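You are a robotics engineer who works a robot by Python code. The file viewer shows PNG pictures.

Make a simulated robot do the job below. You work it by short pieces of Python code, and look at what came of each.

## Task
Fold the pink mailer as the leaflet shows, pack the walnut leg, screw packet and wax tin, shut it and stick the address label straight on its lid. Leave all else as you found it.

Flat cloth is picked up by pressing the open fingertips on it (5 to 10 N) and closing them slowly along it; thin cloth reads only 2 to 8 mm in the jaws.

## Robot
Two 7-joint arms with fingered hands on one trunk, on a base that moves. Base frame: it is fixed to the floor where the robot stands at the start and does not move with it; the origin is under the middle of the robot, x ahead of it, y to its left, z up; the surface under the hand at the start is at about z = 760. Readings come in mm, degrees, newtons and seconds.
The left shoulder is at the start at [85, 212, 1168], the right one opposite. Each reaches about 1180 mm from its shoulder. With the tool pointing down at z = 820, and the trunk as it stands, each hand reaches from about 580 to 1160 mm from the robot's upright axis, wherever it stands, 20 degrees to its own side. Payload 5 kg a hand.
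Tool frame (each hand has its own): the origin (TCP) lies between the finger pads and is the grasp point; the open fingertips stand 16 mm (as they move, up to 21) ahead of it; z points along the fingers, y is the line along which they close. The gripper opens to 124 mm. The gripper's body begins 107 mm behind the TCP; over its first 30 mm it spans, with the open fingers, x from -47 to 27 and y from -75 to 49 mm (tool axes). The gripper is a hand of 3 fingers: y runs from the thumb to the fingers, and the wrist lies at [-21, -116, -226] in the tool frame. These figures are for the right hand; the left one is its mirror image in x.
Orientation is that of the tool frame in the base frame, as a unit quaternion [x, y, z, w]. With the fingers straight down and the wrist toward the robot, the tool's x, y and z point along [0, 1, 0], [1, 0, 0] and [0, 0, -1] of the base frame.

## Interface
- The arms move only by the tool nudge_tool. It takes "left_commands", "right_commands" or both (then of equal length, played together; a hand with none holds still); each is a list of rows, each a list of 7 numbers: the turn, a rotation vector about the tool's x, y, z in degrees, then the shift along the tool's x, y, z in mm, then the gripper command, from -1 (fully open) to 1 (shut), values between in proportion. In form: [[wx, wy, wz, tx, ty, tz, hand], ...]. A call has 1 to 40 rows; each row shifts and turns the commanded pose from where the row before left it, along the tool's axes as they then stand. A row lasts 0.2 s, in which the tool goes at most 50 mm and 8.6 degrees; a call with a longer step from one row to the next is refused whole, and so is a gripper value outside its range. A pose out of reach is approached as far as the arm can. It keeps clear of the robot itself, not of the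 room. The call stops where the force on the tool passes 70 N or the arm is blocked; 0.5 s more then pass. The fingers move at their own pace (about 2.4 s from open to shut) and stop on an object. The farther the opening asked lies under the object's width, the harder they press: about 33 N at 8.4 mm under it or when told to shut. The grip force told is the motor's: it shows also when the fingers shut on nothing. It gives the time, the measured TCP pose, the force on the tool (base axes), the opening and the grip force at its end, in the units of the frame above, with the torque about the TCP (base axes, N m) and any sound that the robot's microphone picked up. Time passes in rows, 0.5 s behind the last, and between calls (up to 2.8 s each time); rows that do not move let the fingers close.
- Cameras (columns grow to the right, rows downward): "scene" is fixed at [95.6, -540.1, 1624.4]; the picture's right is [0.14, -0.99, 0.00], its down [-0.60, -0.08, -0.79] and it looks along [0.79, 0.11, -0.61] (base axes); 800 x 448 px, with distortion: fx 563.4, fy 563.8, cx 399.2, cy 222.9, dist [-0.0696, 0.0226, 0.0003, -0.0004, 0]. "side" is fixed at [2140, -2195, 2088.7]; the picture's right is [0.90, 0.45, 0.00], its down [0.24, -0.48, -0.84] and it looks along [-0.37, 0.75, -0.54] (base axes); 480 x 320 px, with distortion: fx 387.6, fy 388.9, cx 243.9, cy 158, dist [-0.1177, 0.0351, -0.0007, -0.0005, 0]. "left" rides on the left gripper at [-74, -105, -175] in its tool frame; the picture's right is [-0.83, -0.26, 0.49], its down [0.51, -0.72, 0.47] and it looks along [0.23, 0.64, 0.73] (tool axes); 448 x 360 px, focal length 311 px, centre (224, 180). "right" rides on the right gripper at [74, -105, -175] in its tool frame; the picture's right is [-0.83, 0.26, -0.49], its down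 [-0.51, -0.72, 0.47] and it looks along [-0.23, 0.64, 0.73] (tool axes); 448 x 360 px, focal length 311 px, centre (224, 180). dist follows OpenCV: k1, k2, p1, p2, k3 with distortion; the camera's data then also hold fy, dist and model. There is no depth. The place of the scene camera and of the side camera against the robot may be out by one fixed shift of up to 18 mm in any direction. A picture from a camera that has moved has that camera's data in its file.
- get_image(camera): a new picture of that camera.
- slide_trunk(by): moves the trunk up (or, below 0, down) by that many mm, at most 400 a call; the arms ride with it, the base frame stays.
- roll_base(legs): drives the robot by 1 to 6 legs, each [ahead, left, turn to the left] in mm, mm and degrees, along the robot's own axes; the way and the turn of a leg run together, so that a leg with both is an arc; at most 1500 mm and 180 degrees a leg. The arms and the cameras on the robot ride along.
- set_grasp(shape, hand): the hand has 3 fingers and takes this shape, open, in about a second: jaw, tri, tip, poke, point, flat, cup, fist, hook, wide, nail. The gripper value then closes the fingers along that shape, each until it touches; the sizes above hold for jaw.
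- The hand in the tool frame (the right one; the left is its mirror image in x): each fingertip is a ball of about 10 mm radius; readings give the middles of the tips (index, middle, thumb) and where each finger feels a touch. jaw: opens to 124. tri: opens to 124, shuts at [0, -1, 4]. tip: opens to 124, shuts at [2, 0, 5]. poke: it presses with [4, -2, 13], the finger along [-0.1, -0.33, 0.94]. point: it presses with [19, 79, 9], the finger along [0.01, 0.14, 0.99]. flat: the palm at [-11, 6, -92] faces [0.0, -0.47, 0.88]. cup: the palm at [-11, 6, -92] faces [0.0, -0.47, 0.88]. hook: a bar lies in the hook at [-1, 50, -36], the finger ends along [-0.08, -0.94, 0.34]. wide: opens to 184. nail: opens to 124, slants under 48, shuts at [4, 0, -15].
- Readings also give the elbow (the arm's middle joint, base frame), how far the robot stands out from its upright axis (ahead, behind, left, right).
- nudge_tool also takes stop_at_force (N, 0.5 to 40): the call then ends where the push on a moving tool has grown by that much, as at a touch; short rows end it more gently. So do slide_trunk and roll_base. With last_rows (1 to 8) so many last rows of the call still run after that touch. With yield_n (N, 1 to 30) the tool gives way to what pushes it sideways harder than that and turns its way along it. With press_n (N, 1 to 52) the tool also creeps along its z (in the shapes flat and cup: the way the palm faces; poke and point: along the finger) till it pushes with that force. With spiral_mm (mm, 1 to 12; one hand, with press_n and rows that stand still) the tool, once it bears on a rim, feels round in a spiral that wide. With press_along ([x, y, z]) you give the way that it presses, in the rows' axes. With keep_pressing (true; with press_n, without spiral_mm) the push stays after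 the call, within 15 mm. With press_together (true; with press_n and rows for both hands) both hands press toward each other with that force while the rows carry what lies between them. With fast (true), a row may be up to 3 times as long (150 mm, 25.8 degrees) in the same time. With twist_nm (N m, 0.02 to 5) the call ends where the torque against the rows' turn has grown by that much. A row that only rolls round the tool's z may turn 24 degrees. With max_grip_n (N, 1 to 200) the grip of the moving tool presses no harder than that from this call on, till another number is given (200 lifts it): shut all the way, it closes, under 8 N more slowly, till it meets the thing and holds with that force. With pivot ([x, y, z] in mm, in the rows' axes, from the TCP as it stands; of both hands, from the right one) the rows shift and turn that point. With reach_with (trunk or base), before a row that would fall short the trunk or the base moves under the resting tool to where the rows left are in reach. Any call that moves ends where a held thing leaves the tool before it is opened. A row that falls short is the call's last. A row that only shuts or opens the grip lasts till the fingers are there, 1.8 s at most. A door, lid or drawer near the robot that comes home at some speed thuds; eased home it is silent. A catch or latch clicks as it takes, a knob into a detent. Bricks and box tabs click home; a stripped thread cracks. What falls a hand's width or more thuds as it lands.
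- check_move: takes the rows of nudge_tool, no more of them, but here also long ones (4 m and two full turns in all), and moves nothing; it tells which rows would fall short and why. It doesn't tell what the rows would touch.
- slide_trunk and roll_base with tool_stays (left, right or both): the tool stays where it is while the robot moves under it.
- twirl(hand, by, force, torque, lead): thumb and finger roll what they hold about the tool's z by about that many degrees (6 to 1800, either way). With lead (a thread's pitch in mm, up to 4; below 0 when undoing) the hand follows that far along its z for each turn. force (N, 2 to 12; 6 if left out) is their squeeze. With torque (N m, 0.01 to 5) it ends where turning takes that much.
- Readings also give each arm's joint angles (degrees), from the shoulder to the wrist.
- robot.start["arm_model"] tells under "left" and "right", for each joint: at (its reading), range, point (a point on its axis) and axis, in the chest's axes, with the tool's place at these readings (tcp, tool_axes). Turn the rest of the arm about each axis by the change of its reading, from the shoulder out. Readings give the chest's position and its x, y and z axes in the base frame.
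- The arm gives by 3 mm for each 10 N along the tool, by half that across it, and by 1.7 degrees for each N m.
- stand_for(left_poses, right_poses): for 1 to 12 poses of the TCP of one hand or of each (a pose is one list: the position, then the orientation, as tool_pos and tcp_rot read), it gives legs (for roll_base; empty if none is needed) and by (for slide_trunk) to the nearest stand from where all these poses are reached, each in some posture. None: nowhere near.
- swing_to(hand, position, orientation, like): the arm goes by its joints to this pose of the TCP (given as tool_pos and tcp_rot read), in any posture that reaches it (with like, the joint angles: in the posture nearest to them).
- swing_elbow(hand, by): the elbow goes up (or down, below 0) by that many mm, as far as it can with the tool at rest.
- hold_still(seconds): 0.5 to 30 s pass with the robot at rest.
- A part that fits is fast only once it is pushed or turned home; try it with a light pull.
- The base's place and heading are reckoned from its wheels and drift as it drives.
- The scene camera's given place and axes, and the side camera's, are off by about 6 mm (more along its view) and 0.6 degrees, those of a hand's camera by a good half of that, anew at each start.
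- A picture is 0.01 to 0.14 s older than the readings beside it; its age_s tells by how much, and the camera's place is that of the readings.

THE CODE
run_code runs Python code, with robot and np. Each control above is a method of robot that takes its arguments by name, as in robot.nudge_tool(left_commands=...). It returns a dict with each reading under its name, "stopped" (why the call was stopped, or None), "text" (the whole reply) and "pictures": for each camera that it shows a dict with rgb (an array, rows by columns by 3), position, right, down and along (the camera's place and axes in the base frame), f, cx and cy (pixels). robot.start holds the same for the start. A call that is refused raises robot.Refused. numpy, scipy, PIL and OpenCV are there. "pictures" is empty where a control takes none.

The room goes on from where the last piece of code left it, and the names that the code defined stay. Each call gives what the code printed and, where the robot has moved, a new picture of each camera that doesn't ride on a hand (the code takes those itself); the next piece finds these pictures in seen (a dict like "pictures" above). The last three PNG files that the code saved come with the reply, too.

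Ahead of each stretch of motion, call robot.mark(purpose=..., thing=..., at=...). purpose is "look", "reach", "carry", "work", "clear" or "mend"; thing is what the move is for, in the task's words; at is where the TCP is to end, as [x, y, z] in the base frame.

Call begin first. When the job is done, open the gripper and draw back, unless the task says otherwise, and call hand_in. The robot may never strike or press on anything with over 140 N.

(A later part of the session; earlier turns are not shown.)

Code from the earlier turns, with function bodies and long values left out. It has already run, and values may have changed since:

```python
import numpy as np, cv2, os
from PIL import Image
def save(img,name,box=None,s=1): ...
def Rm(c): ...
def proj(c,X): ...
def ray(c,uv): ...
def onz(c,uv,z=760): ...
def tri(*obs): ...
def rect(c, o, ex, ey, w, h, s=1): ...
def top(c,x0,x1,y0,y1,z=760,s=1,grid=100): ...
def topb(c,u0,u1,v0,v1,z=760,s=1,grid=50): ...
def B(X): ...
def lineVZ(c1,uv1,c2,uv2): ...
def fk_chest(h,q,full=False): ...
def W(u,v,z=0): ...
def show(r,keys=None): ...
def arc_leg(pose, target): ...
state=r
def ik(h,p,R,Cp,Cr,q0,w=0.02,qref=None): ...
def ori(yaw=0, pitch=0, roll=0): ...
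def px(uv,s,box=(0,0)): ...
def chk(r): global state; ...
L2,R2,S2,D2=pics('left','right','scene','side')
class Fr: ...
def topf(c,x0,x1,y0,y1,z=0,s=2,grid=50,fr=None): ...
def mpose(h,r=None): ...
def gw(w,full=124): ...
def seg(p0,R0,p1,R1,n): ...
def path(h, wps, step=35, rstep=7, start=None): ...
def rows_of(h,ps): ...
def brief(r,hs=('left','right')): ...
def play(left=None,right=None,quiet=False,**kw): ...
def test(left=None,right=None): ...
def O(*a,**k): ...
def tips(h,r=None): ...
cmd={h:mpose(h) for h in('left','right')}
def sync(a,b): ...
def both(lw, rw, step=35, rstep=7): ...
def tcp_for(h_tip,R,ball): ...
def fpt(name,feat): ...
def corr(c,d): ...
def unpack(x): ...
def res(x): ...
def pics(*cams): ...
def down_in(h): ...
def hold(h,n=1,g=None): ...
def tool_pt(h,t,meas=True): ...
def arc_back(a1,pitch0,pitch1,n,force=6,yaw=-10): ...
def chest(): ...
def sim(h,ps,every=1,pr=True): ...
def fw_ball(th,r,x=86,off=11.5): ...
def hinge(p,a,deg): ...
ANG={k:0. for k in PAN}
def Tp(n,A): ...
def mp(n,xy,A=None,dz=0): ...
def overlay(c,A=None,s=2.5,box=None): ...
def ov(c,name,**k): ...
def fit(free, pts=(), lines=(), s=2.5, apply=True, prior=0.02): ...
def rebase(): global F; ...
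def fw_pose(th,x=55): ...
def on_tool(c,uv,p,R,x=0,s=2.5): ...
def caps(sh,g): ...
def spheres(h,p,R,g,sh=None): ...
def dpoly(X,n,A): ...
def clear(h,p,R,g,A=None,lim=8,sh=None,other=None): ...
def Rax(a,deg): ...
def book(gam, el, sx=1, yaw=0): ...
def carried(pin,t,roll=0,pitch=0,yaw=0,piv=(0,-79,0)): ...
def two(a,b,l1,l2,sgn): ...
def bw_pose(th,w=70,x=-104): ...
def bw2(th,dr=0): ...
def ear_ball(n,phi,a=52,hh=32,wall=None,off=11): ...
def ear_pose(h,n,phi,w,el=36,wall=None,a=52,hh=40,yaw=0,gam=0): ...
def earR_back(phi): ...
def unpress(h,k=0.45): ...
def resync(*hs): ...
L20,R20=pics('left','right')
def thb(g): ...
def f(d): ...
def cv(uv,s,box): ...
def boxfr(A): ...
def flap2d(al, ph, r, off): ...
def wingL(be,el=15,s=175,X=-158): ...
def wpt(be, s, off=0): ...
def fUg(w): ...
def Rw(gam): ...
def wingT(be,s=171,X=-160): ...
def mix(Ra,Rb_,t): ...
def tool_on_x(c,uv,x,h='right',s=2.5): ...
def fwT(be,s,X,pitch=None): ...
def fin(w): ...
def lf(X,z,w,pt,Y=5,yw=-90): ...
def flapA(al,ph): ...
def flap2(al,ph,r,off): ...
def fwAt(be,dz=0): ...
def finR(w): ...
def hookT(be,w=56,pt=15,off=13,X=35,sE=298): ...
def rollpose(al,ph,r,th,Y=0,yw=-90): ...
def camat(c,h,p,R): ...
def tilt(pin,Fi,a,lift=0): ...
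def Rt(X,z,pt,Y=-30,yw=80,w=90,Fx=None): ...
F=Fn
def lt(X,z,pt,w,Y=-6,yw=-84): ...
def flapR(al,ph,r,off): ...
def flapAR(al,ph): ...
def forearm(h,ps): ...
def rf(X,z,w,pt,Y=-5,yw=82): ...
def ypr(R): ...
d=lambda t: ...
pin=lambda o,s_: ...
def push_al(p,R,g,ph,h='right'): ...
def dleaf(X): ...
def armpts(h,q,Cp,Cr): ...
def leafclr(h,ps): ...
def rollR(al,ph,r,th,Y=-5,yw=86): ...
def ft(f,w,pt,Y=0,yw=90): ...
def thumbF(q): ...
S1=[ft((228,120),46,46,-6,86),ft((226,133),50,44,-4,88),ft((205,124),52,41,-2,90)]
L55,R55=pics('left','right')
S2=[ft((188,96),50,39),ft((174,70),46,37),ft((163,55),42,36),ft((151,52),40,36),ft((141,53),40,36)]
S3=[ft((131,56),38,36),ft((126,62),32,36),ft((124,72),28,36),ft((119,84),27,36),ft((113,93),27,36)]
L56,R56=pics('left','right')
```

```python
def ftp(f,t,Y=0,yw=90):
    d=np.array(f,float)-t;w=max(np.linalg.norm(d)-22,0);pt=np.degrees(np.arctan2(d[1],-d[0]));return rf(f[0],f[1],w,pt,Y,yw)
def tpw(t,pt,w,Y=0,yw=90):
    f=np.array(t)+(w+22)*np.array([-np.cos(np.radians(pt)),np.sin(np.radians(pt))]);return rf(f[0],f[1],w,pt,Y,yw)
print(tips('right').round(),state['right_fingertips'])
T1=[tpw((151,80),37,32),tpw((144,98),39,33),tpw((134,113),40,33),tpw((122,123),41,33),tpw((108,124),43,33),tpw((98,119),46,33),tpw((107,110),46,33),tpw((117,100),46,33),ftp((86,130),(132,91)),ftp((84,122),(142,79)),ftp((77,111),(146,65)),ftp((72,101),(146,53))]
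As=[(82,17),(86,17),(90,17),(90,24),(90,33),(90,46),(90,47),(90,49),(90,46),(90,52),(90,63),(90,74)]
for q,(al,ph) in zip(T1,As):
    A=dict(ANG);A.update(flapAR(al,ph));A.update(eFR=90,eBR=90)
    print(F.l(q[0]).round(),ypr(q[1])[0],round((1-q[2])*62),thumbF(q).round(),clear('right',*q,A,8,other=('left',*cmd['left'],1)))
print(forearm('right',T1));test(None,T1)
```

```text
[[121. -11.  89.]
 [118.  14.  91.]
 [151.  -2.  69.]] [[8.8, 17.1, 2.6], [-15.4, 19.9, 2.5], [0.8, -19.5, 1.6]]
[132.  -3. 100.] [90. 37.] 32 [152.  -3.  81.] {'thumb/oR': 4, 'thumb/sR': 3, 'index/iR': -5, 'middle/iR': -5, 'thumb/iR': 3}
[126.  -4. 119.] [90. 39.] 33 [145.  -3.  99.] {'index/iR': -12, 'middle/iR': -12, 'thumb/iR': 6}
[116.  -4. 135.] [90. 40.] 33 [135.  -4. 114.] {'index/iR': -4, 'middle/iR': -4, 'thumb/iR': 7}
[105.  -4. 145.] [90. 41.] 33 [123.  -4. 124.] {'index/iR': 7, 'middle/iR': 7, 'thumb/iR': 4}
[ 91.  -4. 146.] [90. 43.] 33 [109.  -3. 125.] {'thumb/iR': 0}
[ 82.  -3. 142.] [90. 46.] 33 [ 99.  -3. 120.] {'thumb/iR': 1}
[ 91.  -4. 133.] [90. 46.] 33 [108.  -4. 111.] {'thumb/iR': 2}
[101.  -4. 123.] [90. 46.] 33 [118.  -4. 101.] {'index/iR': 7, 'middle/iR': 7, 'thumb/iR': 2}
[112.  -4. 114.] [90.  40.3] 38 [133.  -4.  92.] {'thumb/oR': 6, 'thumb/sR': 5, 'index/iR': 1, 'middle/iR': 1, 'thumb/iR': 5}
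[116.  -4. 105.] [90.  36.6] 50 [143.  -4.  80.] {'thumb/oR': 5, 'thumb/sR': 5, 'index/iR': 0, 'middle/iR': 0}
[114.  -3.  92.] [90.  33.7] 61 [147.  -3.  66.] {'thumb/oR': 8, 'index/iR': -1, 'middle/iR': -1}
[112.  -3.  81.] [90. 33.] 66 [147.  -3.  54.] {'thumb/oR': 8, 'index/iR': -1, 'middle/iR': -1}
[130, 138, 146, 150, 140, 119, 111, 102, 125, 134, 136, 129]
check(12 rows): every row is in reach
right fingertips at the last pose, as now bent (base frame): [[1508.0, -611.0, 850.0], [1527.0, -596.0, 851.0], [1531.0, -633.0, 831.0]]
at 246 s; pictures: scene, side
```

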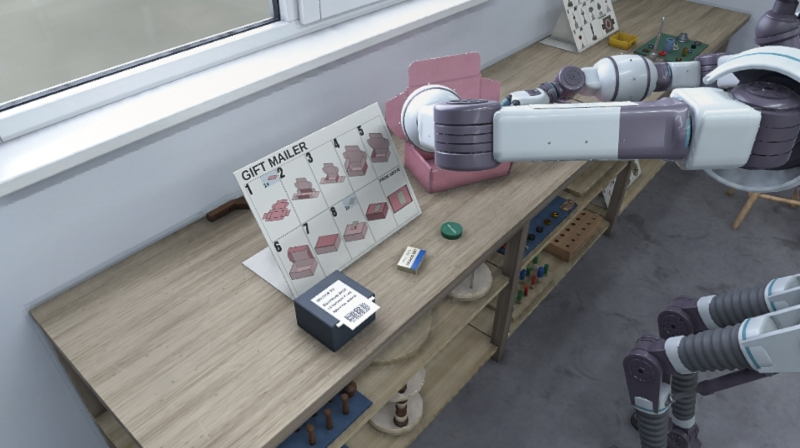

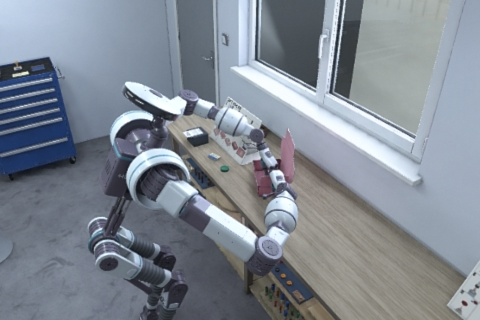

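```python
T1=[tpw((151,78),34,37),tpw((144,97),33,45),tpw((133,113),35,45),tpw((120,123),39,39),tpw((106,124),43,34),tpw((96,118),46,34),tpw((105,109),46,34),tpw((115,100),46,34),ftp((86,130),(132,91)),ftp((84,122),(142,79)),ftp((77,111),(146,65)),ftp((72,101),(146,53))]
robot.mark(purpose='work',thing='mailer right inner wall',at=list(map(float,T1[-1][0])))
r=play(None,T1)
L57,R57=pics('left','right');ANG.update(flapAR(90,74));ANG.update(eFR=90,eBR=90)
print(tips('right').round())
ov(R57,'a.png',s=2.5);ov(L57,'b.png',s=2.5)
```

```text
>> right_touch: [[12.4, 43.5, 15.6], -, -]
left pos [-17.7  -5.5  15.7] cmd [-18.8  -6.6  10.5] rot err 0.6 F [ 0.3  0.1 13.5] w 0.2 gf 14.8 q [115, 46, -108, 88, 118, -38, -50]
right pos [112.2  -3.8  82.2] cmd [111.7  -3.5  81.2] rot err 0.4 F [2.4 0.4 2.1] w 62.8 gf 0.1 q [86, 45, -74, 102, 105, -21, -42]
[[ 74. -12. 101.]
 [ 73.  10. 103.]
 [146.  -4.  55.]]
at 248 s; pictures: scene, side, a.png, b.png
```

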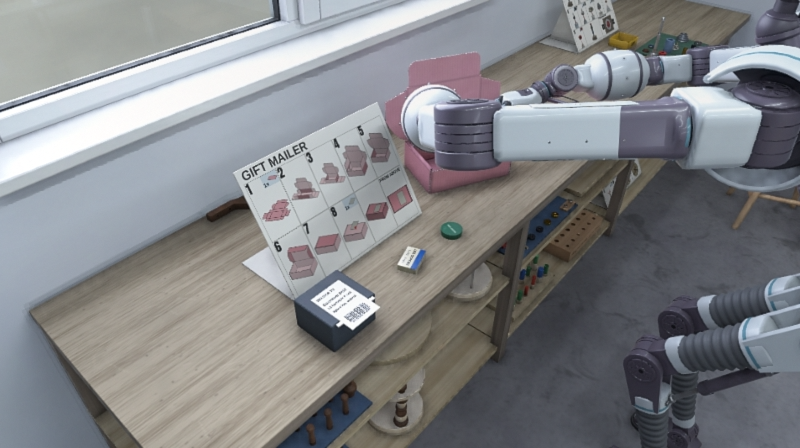

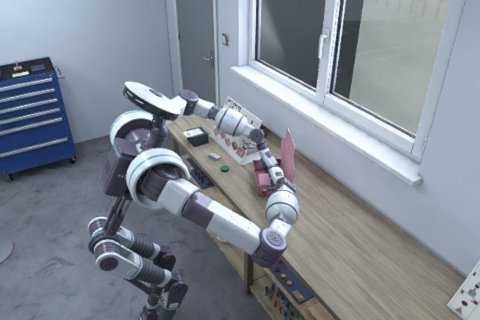

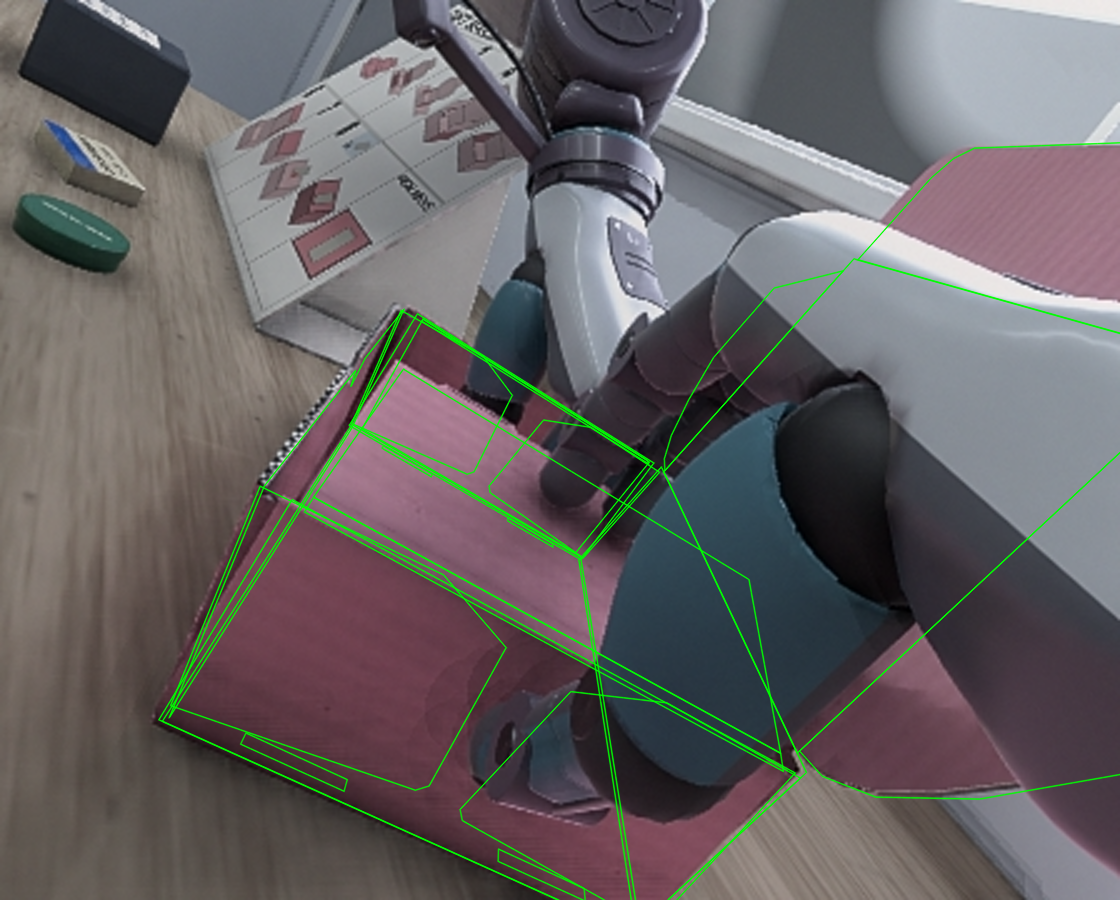

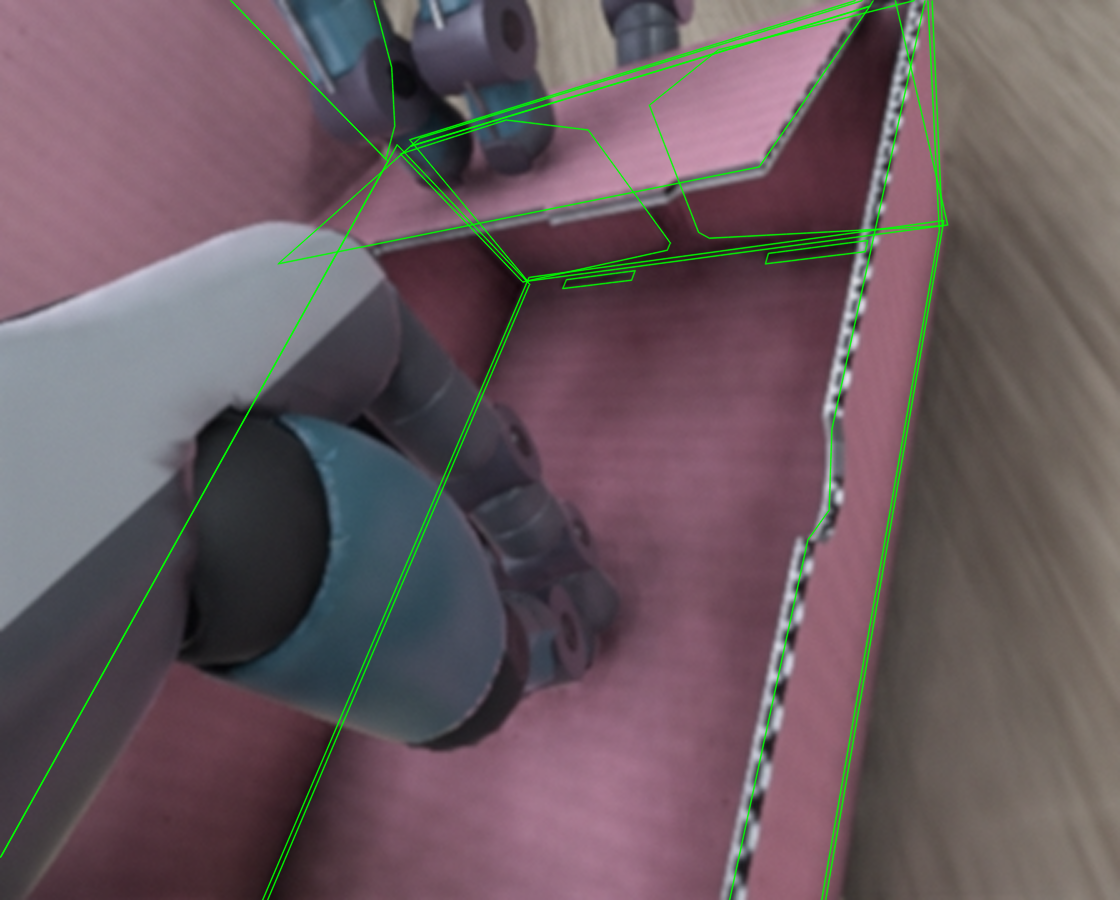

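```python
T2=[rollR(90,ph,53,th,0,90)[0] for ph,th in zip((84,95,106,117,129,141,154,167,178),((144,45),(141,41),(140,38),(139,34),(138.5,30),(138,27),(138,24),(138,22),(138,21)))]
T2+=[(T2[-1][0],T2[-1][1],1)]*8
pl=F.l(cmd['left'][0]);Rl=cmd['left'][1]
Lu=[(cmd['left'][0],Rl,1)]*4+[(F.w((pl[0],pl[1],z)),Rl,1) for z in(17,32,55,80,105,120)]
print(forearm('right',T2[:9]),leafclr('left',Lu));test(Lu,T2)
robot.mark(purpose='work',thing='mailer right inner wall',at=list(map(float,T2[-1][0])))
r=play(Lu,T2,max_grip_n=30)
L58,R58=pics('left','right');ANG.update(flapAR(90,180))
print(tips('right').round())
ov(R58,'a.png',s=2.5);ov(L58,'b.png',s=2.5)
```

```text
[127, 136, 146, 151, 156, 162, 168, 173, 178] [53, 53, 53, 53, 56, 62, 70, 79, 88, 95]
check(17 rows): every row is in reach
left fingertips at the last pose, as now bent (base frame): [[1454.0, -520.0, 876.0], [1463.0, -499.0, 876.0], [1452.0, -509.0, 878.0]]
right fingertips at the last pose, as now bent (base frame): [[1501.0, -598.0, 786.0], [1519.0, -583.0, 787.0], [1552.0, -666.0, 782.0]]
>> right_touch: [[8.0, 7.3, 2.9], [-16.2, 7.8, 1.9], [1.2, -2.3, 0.7]]
left pos [-19.1  -7.  116.5] cmd [-18.8  -6.6 120. ] rot err 0.2 F [-0.   0.1 -1.3] w 0.2 gf 30.1 q [124, 48, -108, 93, 119, -43, -44]
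right pos [122.3  -3.9  26.5] cmd [122.8  -3.5  26.7] rot err 0.5 F [1.2 0.1 0.5] w 16.4 gf 26.9 q [104, 38, -92, 98, 83, -41, -10]
[[108. -12.  24.]
 [106.  11.  25.]
 [133.  -5.  25.]]
at 253 s; pictures: scene, side, a.png, b.png
```

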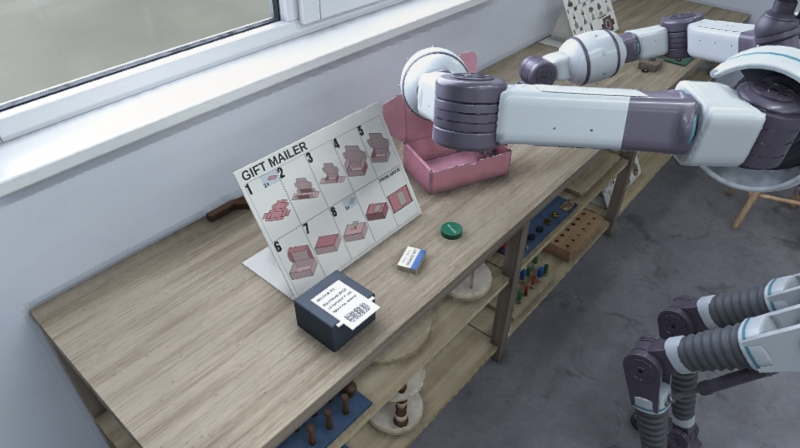

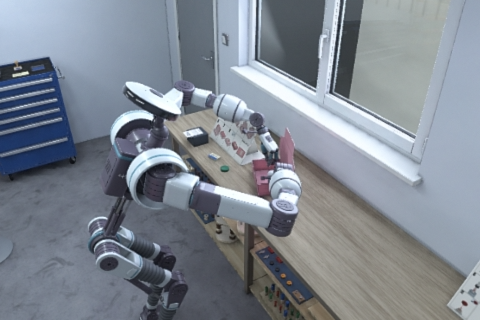

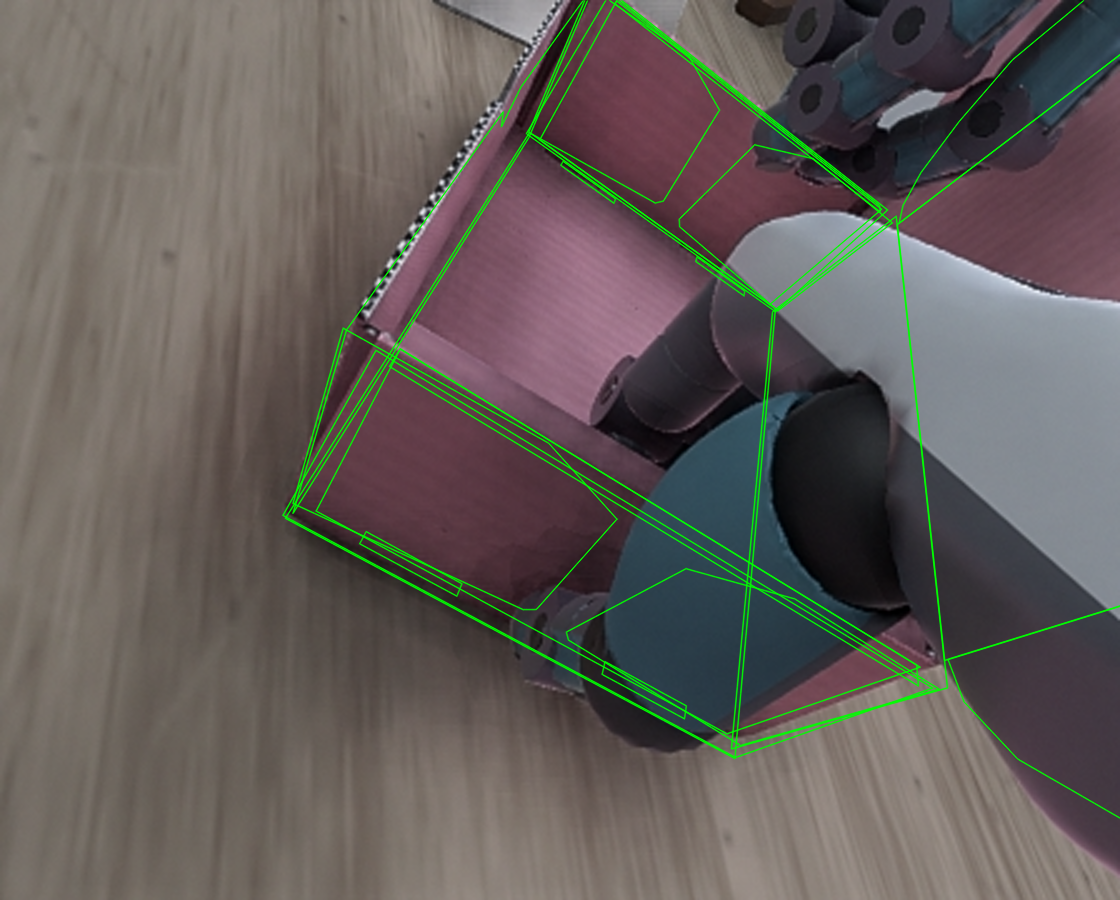

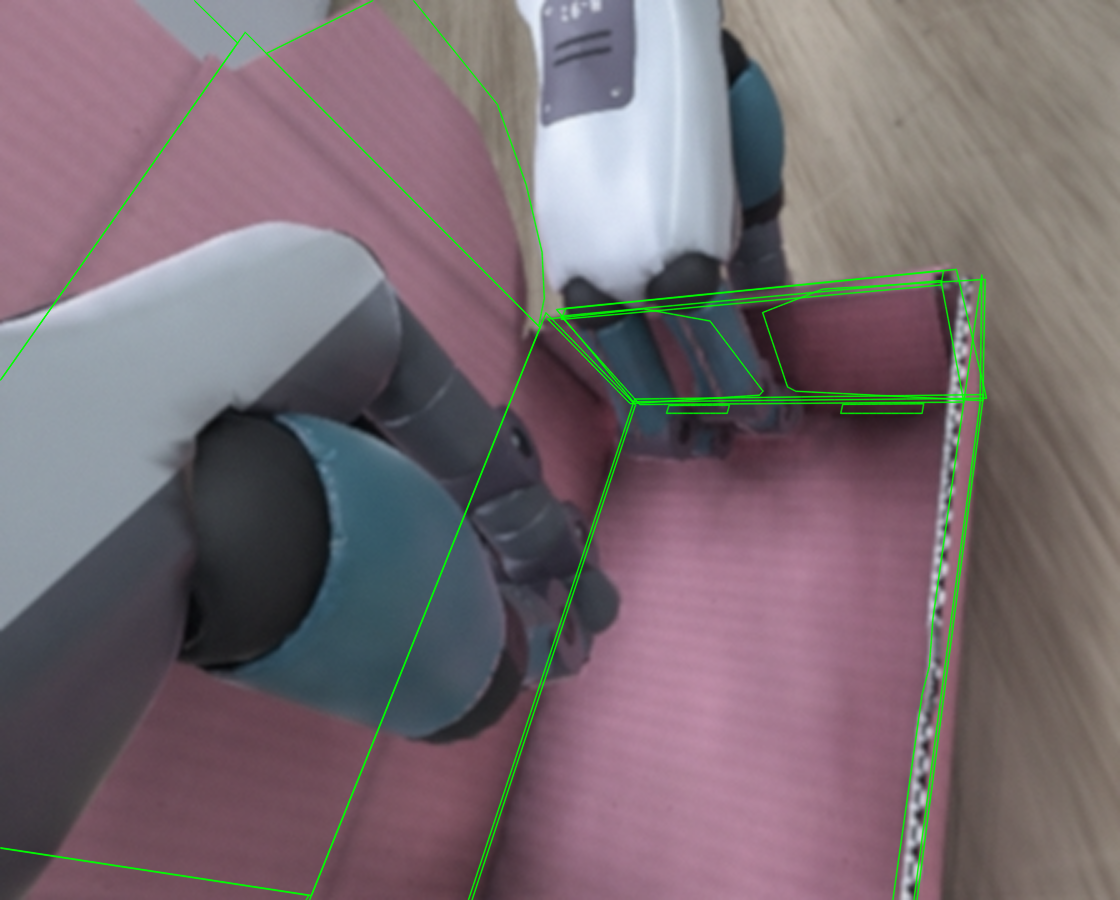

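```python
r=chk(robot.hold_still(seconds=1.2));brief(r);print(r['right_fingertips'],tips('right').round(1))
L59,R59=pics('left','right')
save(L59,'a.png',(200,80,420,220),5);save(R59,'b.png',(90,100,400,320),3.6)
```

```text
>> right_touch: [[8.4, 7.3, 4.1], [-15.8, 8.0, 3.0], [1.4, -1.9, 2.3]]
left pos [-19.1  -7.  116.4] cmd [-18.8  -6.6 120. ] rot err 0.2 F [0.2 0.3 0.6] w 0.2 gf 29.9 q [124, 48, -108, 93, 119, -43, -44]
right pos [122.3  -3.9  26.3] cmd [122.8  -3.5  26.7] rot err 0.5 F [-1.   0.1 -0.2] w 10.5 gf 29.9 q [104, 38, -92, 98, 83, -41, -10]
[[9.2, 12.7, 3.9], [-14.5, 15.2, 3.3], [0.9, -9.7, 1.6]] [[109.4 -13.   23.1]
 [107.   10.7  23.7]
 [131.9  -4.8  24.2]]
at 256 s; pictures: scene, side, a.png, b.png
```

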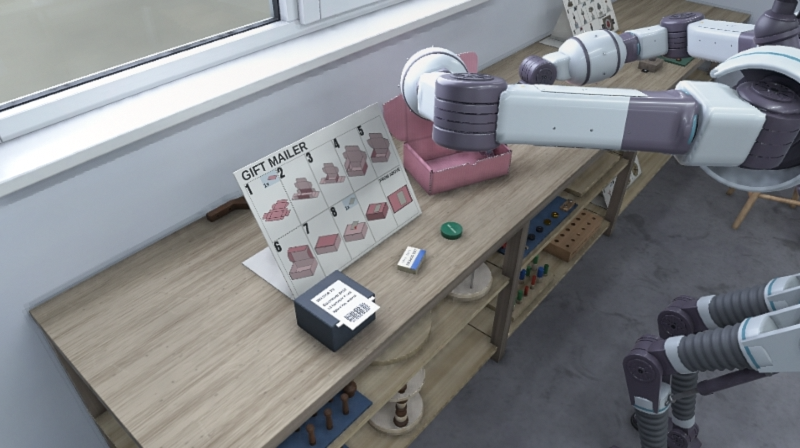

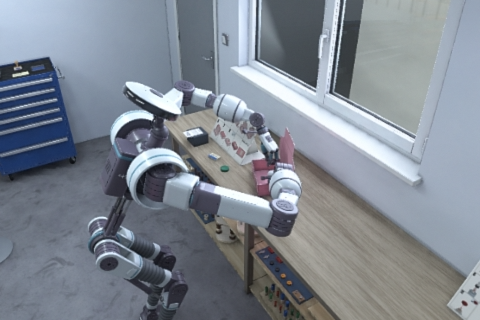

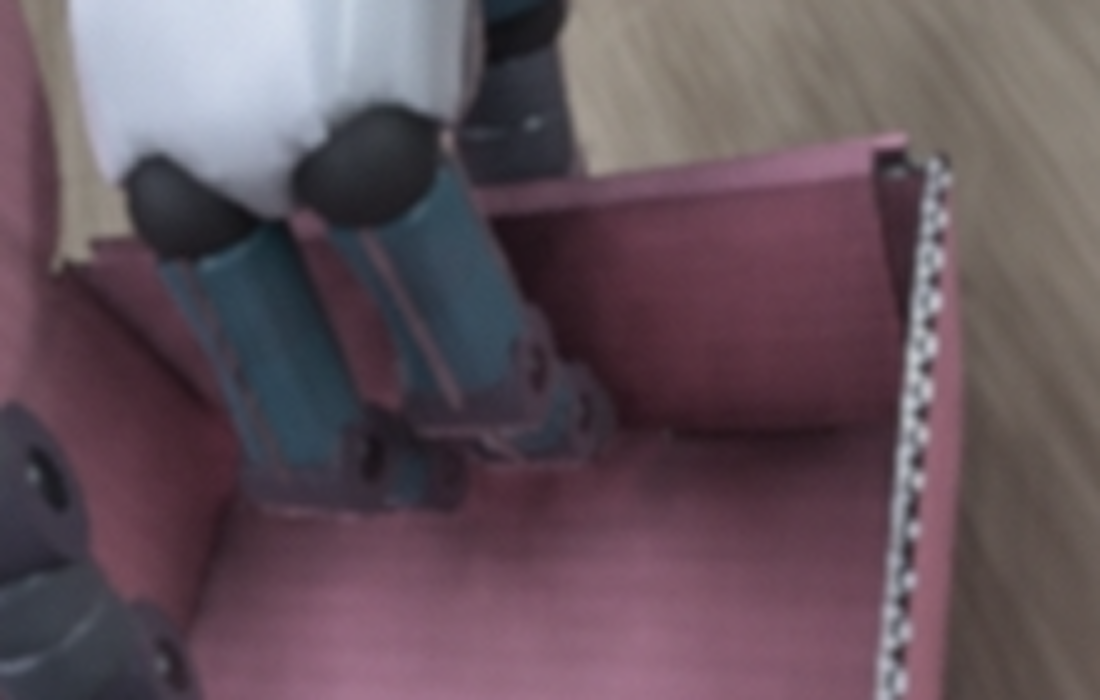

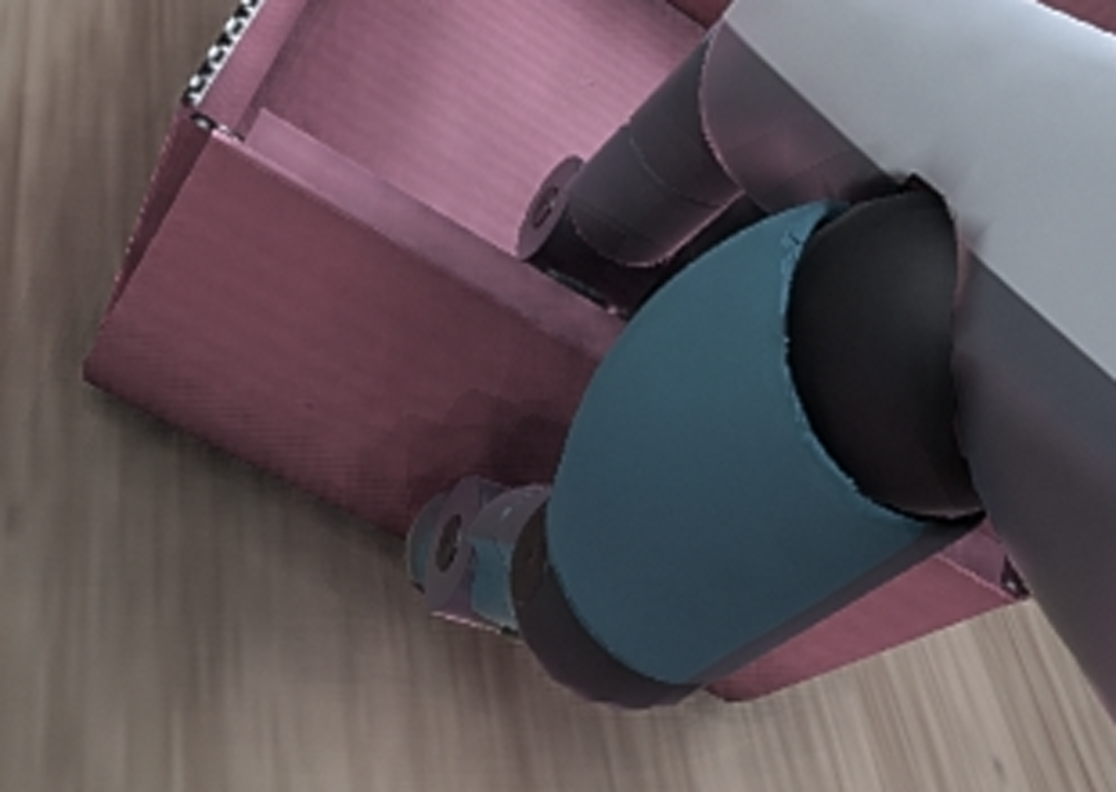

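```python
names=[k for k,v in globals().items() if isinstance(v,dict) and 'rgb' in v and 'position' in v]
Pleg=W(1000,640,775)
for k in names:
    c=globals()[k]
    try:
        if (Pleg-c['position'])@c['along']<=0: continue
        uv=proj(c,Pleg[None])[0];H,Wd=c['rgb'].shape[:2]
        if 0<uv[0]<Wd and 0<uv[1]<H: print(k,uv.round(),B(np.array(c['position'])).round(),end=' | ')
    except Exception as e: pass
save(L2,'a.png',None,2.5);save(R20,'b.png',None,2.5);save(pics('scene')[0],'c.png',(180,170,300,280),9)
```

```text
S0 [248. 212.] [ 371. -404. 1624.] | D0 [262. 131.] [2984. -701. 2089.] | L1 [295.  39.] [ 828.   43. 1199.] | L2 [106. 201.] [1390.   97. 1199.] | D2 [262. 131.] [2984. -701. 2089.] | L3 [106. 201.] [1391.   97. 1199.] | S9 [248. 212.] [ 371. -404. 1624.] | S15 [248. 212.] [ 371. -404. 1624.] | R20 [ 69. 116.] [2071.   92.  969.] | S22 [248. 212.] [ 371. -404. 1624.] | R23 [288. 156.] [1873.  144.  893.] | S23 [246. 205.] [ 366. -414. 1620.] | D23 [262. 131.] [2984. -701. 2089.] | R24 [166.  67.] [1851.  -63.  895.] | S24 [246. 205.] [ 366. -414. 1620.] | R25 [167.  67.] [1851.  -63.  894.] | S25 [246. 205.] [ 366. -414. 1620.] | R26 [166.  67.] [1851.  -63.  893.] | S26 [246. 205.] [ 366. -414. 1620.] | R27 [166.  67.] [1851.  -63.  894.] | S27 [246. 205.] [ 366. -414. 1620.] | R29 [118. 120.] [2145.  266.  938.] | S29 [246. 205.] [ 366. -414. 1620.] | R30 [118. 120.] [2145.  266.  938.] | S30 [246. 205.] [ 366. -414. 1620.] | D30 [262. 131.] [2984. -701. 2089.] | S31 [246. 205.] [ 366. -414. 1620.] | S32 [246. 205.] [ 366. -414. 1620.] | S35 [246. 205.] [ 366. -414. 1620.] | D35 [262. 131.] [2984. -701. 2089.] | S36 [246. 205.] [ 366. -414. 1620.] | D36 [262. 131.] [2984. -701. 2089.] | S37 [246. 205.] [ 366. -414. 1620.] | D37 [262. 131.] [2984.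 -701. 2089.] | S38 [246. 205.] [ 366. -414. 1620.] | D38 [262. 131.] [2984. -701. 2089.] | S39 [246. 205.] [ 366. -414. 1620.] | D39 [262. 131.] [2984. -701. 2089.] | S40 [246. 205.] [ 366. -414. 1620.] | D40 [262. 131.] [2984. -701. 2089.] | S41 [246. 205.] [ 366. -414. 1620.] | D41 [262. 131.] [2984. -701. 2089.] | c2 [177.  48.] [2023.   70. 1108.] | R42 [231.  85.] [2074.  129. 1063.] | S42 [246. 205.] [ 366. -414. 1620.] | D42 [262. 131.] [2984. -701. 2089.] | R43 [167. 186.] [2105.   38.  849.] | S43 [246. 205.] [ 366. -414. 1620.] | D43 [262. 131.] [2984. -701. 2089.] | R44 [169. 196.] [2058.   83.  812.] | S44 [246. 205.] [ 366. -414. 1620.] | D44 [262. 131.] [2984. -701. 2089.] | R45 [169. 196.] [2057.   83.  812.] | R46 [169. 196.] [2058.   83.  812.] | R47 [181. 205.] [2051.   99.  817.] | R48 [182. 205.] [2049.  103.  814.] | R49 [186. 203.] [2039.  107.  846.] | S49 [246. 205.] [ 366. -414. 1620.] | R50 [269.  94.] [1912.  133. 1027.] | R51 [208. 167.] [2115.  109.  843.] | R52 [202. 188.] [2045.  117.  876.] | R53 [202. 188.] [2046.  115.  875.] | S53 [246. 205.] [ 366. -414. 1620.] | R54 [160. 169.] [1857.   48.  890.] | R55 [190. 163.] [1879.   88.  923.] | R56 [204. 145.] [1782.  135.  921.] | R57 [211. 136.] [1758.  149.  931.] |
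at 258 s; pictures: a.png, b.png, c.png
```

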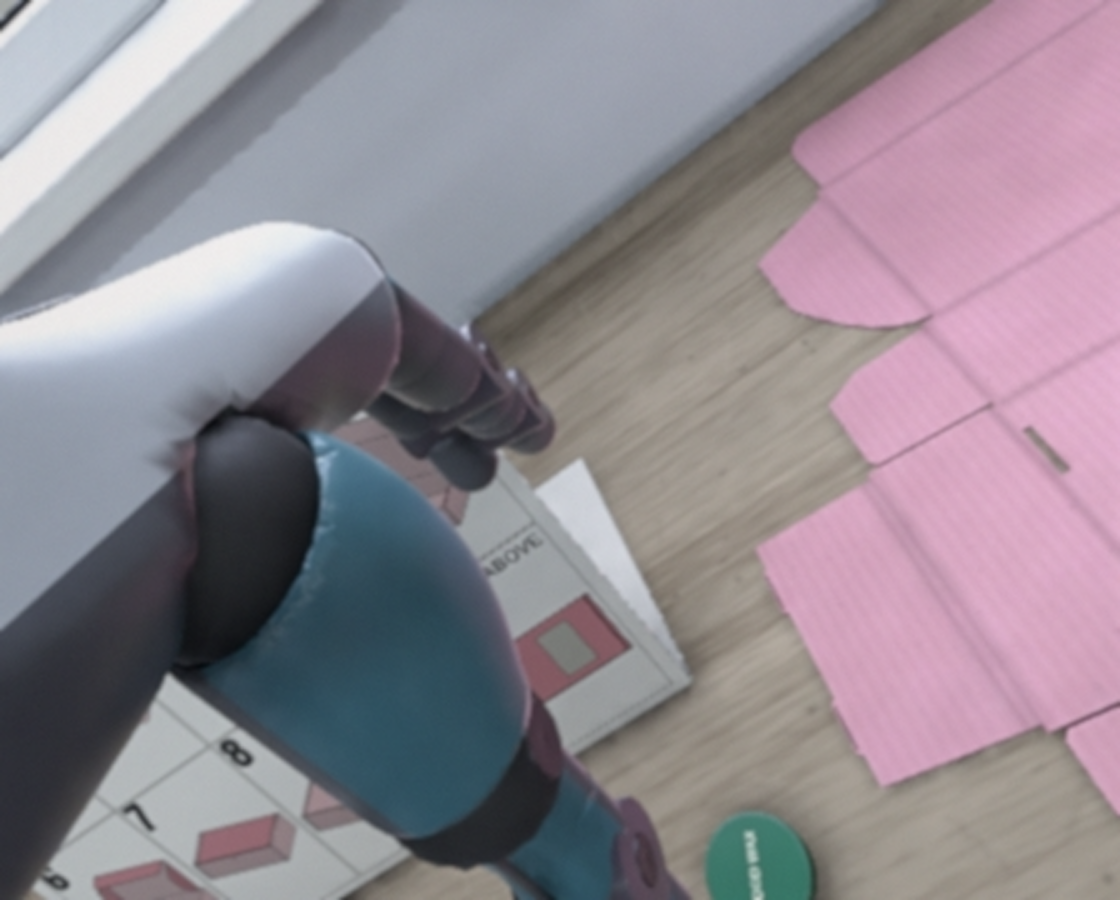

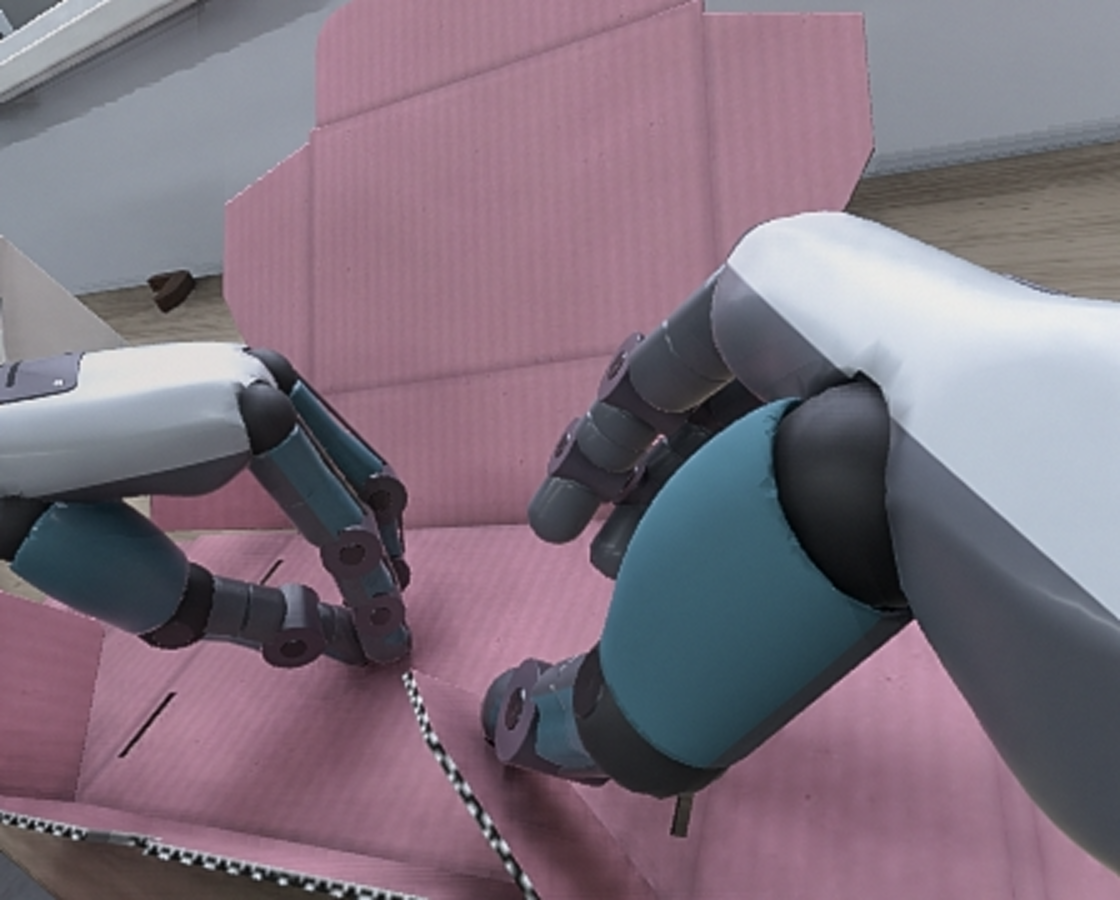

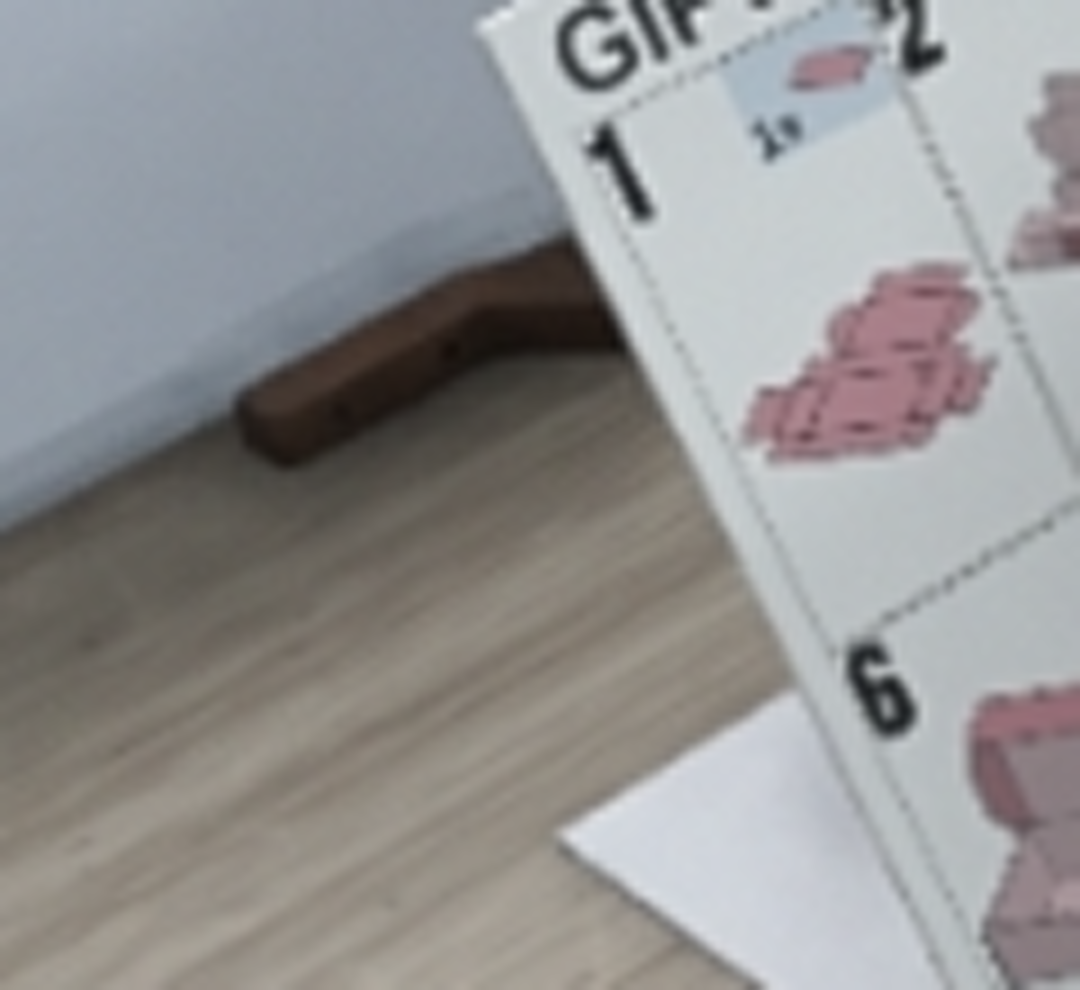

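```python
S60=pics('scene')[0]
ims=[]
for k in ['R20','R29','R42','R50','R58','R59','R57','R55','L1']:
    c=globals()[k];uv=proj(c,W(1040,620,772)[None])[0];x,y=np.round(uv).astype(int)
    a=np.pad(c['rgb'],((60,60),(60,60),(0,0)))[max(y+60-30,0):max(y+60-30,0)+60,max(x+60-30,0):max(x+60-30,0)+60]
    if a.shape[:2]!=(60,60): a=np.zeros((60,60,3),np.uint8)
    a=cv2.resize(a,None,fx=6,fy=6,interpolation=cv2.INTER_CUBIC);a=(255*(a/255.)**0.6).astype(np.uint8);cv2.putText(a,'%s %d,%d'%(k,x-30,y-30),(5,20),0,0.7,(255,255,0),2);ims.append(a)
Image.fromarray(np.vstack([np.hstack(ims[i:i+3]) for i in(0,3,6)])).save('a.png')
save(R59,'b.png',None,2.5)
for nm,uv,z in(('end top back',(236,400),785),('end top front',(280,421),785),('end bottom front',(288,468),760),('end bottom back',(245,445),760),('knee top front',(478,305),785),('knee bottom front',(490,352),760),('knee top back',(455,272),785),('far top back',(572,236),785),('far top front',(610,308),785),('far bottom front',(632,352),760)):
    print(nm,B(onz(S60,np.array([[180+(uv[0]+.5)/9-.5,170+(uv[1]+.5)/9-.5]]),z)).round())
```

```text
end top back [[904. 672. 785.]]
end top front [[906. 655. 785.]]
end bottom front [[911. 667. 760.]]
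end bottom back [[909. 685. 760.]]
knee top front [[975. 659. 785.]]
knee bottom front [[982. 669. 760.]]
knee top back [[981. 677. 785.]]
far top back [[1014.  666.  785.]]
far top front [[999. 629. 785.]]
far bottom front [[1009.  638.  760.]]
at 260 s; pictures: a.png, b.png
```

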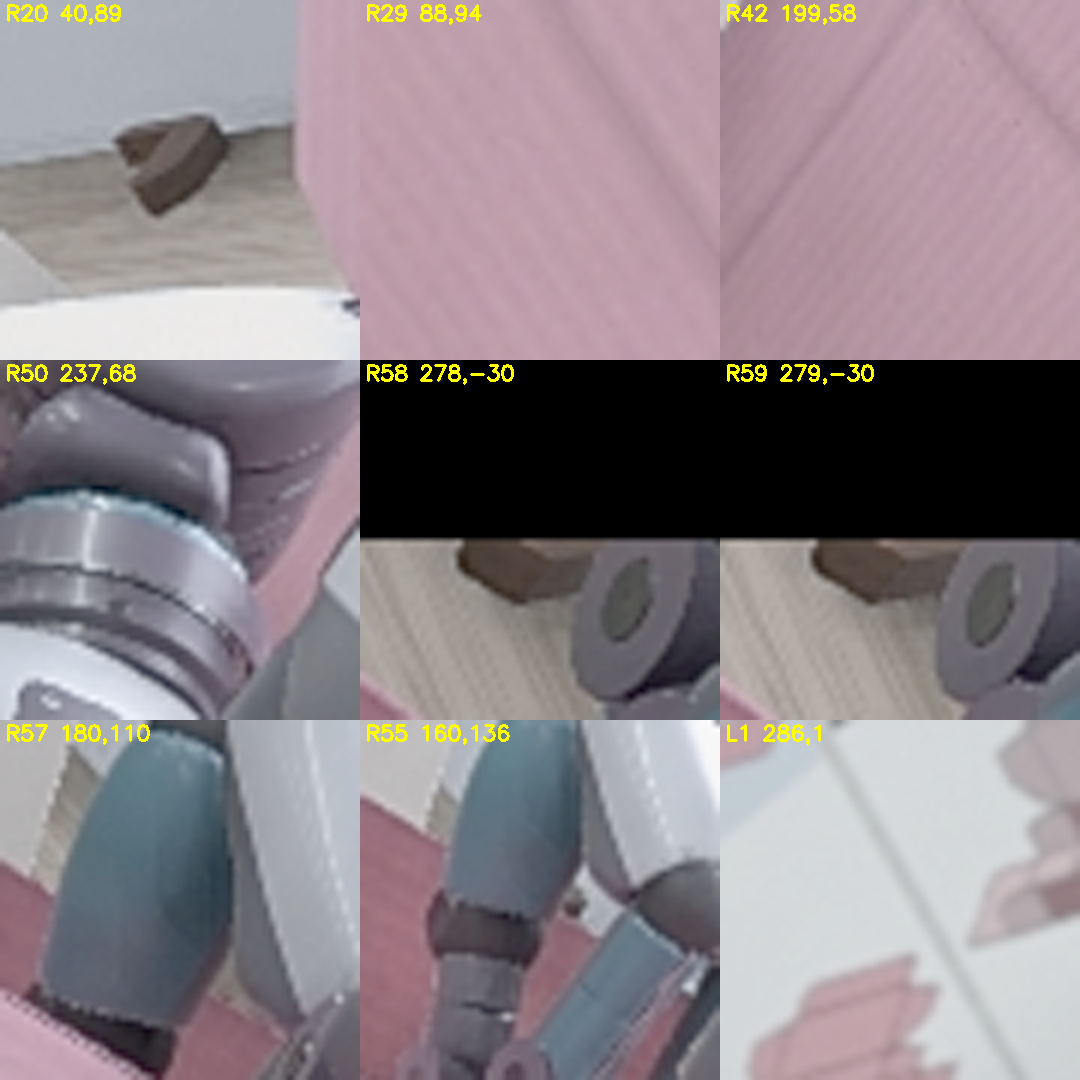

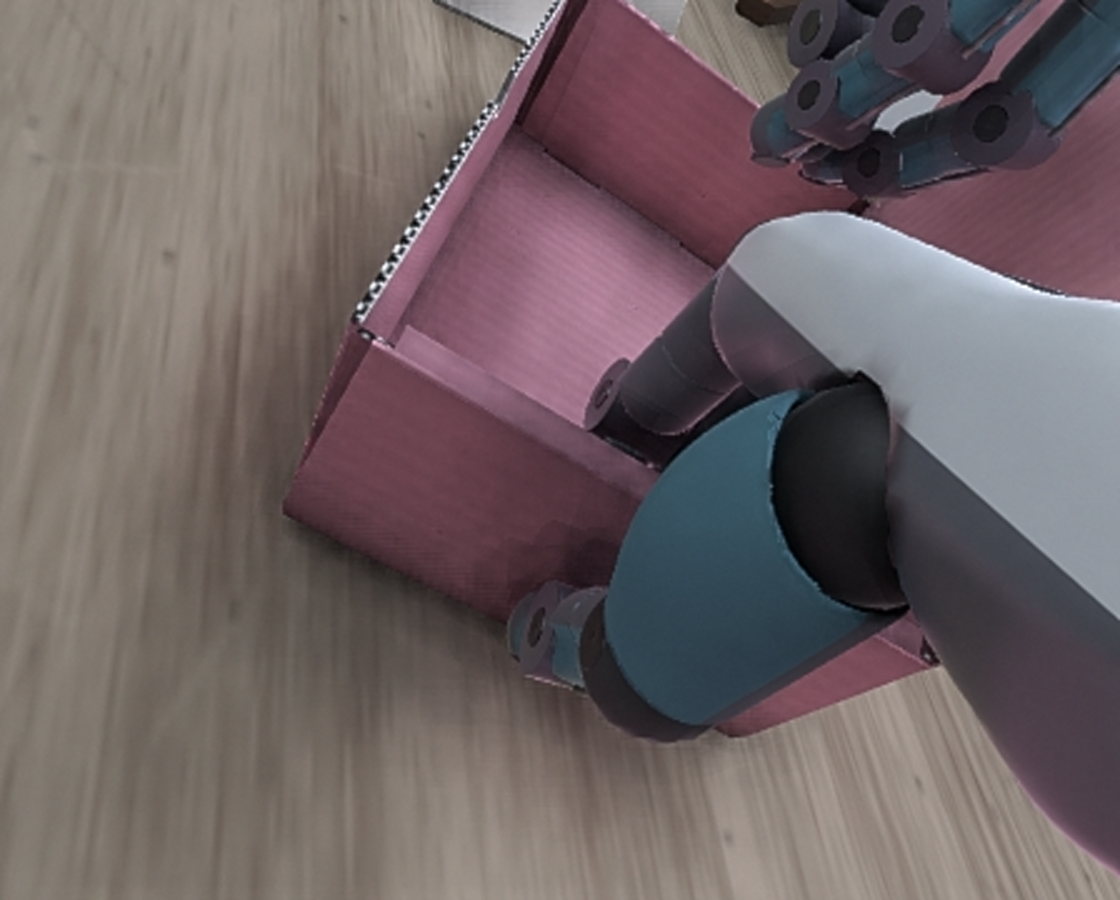

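```python
def bz(c,uv,z): return B(onz(c,np.atleast_2d(np.array(uv,float)),z)).round()
print('R59 end',bz(R59,[px((738,11),2.5),px((762,26),2.5),px((790,19),2.5)],760))
cr=lambda x,y,x0,y0:(x0+(x+.5)/6-.5,y0+(y+.5)/6-.5)
print('R20 bottom',bz(R20,[cr(157,215,40,89),cr(200,182,40,89),cr(228,145,40,89),cr(130,168,40,89)],760))
print('R20 top',bz(R20,[cr(131,182,40,89),cr(143,190,40,89),cr(180,160,40,89),cr(212,120,40,89),cr(195,115,40,89),cr(170,131,40,89),cr(115,140,40,89)],776))
for nm,uv,z in(('end top back',(236,400),776),('end top front',(280,421),776),('knee top front',(478,305),776),('knee top back',(455,272),776),('far top back',(572,236),776),('far top front',(610,308),776),('wall foot',(5,527),760),('wall foot',(232,408),760),('plate corner',(558,833),760),('leaf top left',(478,25),1034)):
    print(nm,bz(S60,[180+(uv[0]+.5)/9-.5,170+(uv[1]+.5)/9-.5],z))
save(S60,'a.png',(0,0,500,340),2.3);save(pics('side')[0],'b.png',(200,40,440,220),5);save(R55,'c.png',(60,50,260,200),5)
```

```text
R59 end [[1066.  581.  760.]
 [1068.  608.  760.]
 [1013.  666.  760.]]
R20 bottom [[1014.  608.  760.]
 [ 997.  650.  760.]
 [ 944.  706.  760.]
 [ 849.  691.  760.]]
R20 top [[ 982.  622.  776.]
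 [1019.  607.  776.]
 [ 998.  646.  776.]
 [ 938.  709.  776.]
 [ 894.  725.  776.]
 [ 900.  702.  776.]
 [ 831.  702.  776.]]
end top back [[910. 684. 776.]]
end top front [[912. 666. 776.]]
knee top front [[982. 670. 776.]]
knee top back [[987. 689. 776.]]
far top back [[1021.  678.  776.]]
far top front [[1006.  641.  776.]]
wall foot [[843. 703. 760.]]
wall foot [[917. 702. 760.]]
plate corner [[867. 484. 760.]]
leaf top left [[ 856.  425. 1034.]]
at 262 s; pictures: a.png, b.png, c.png
```

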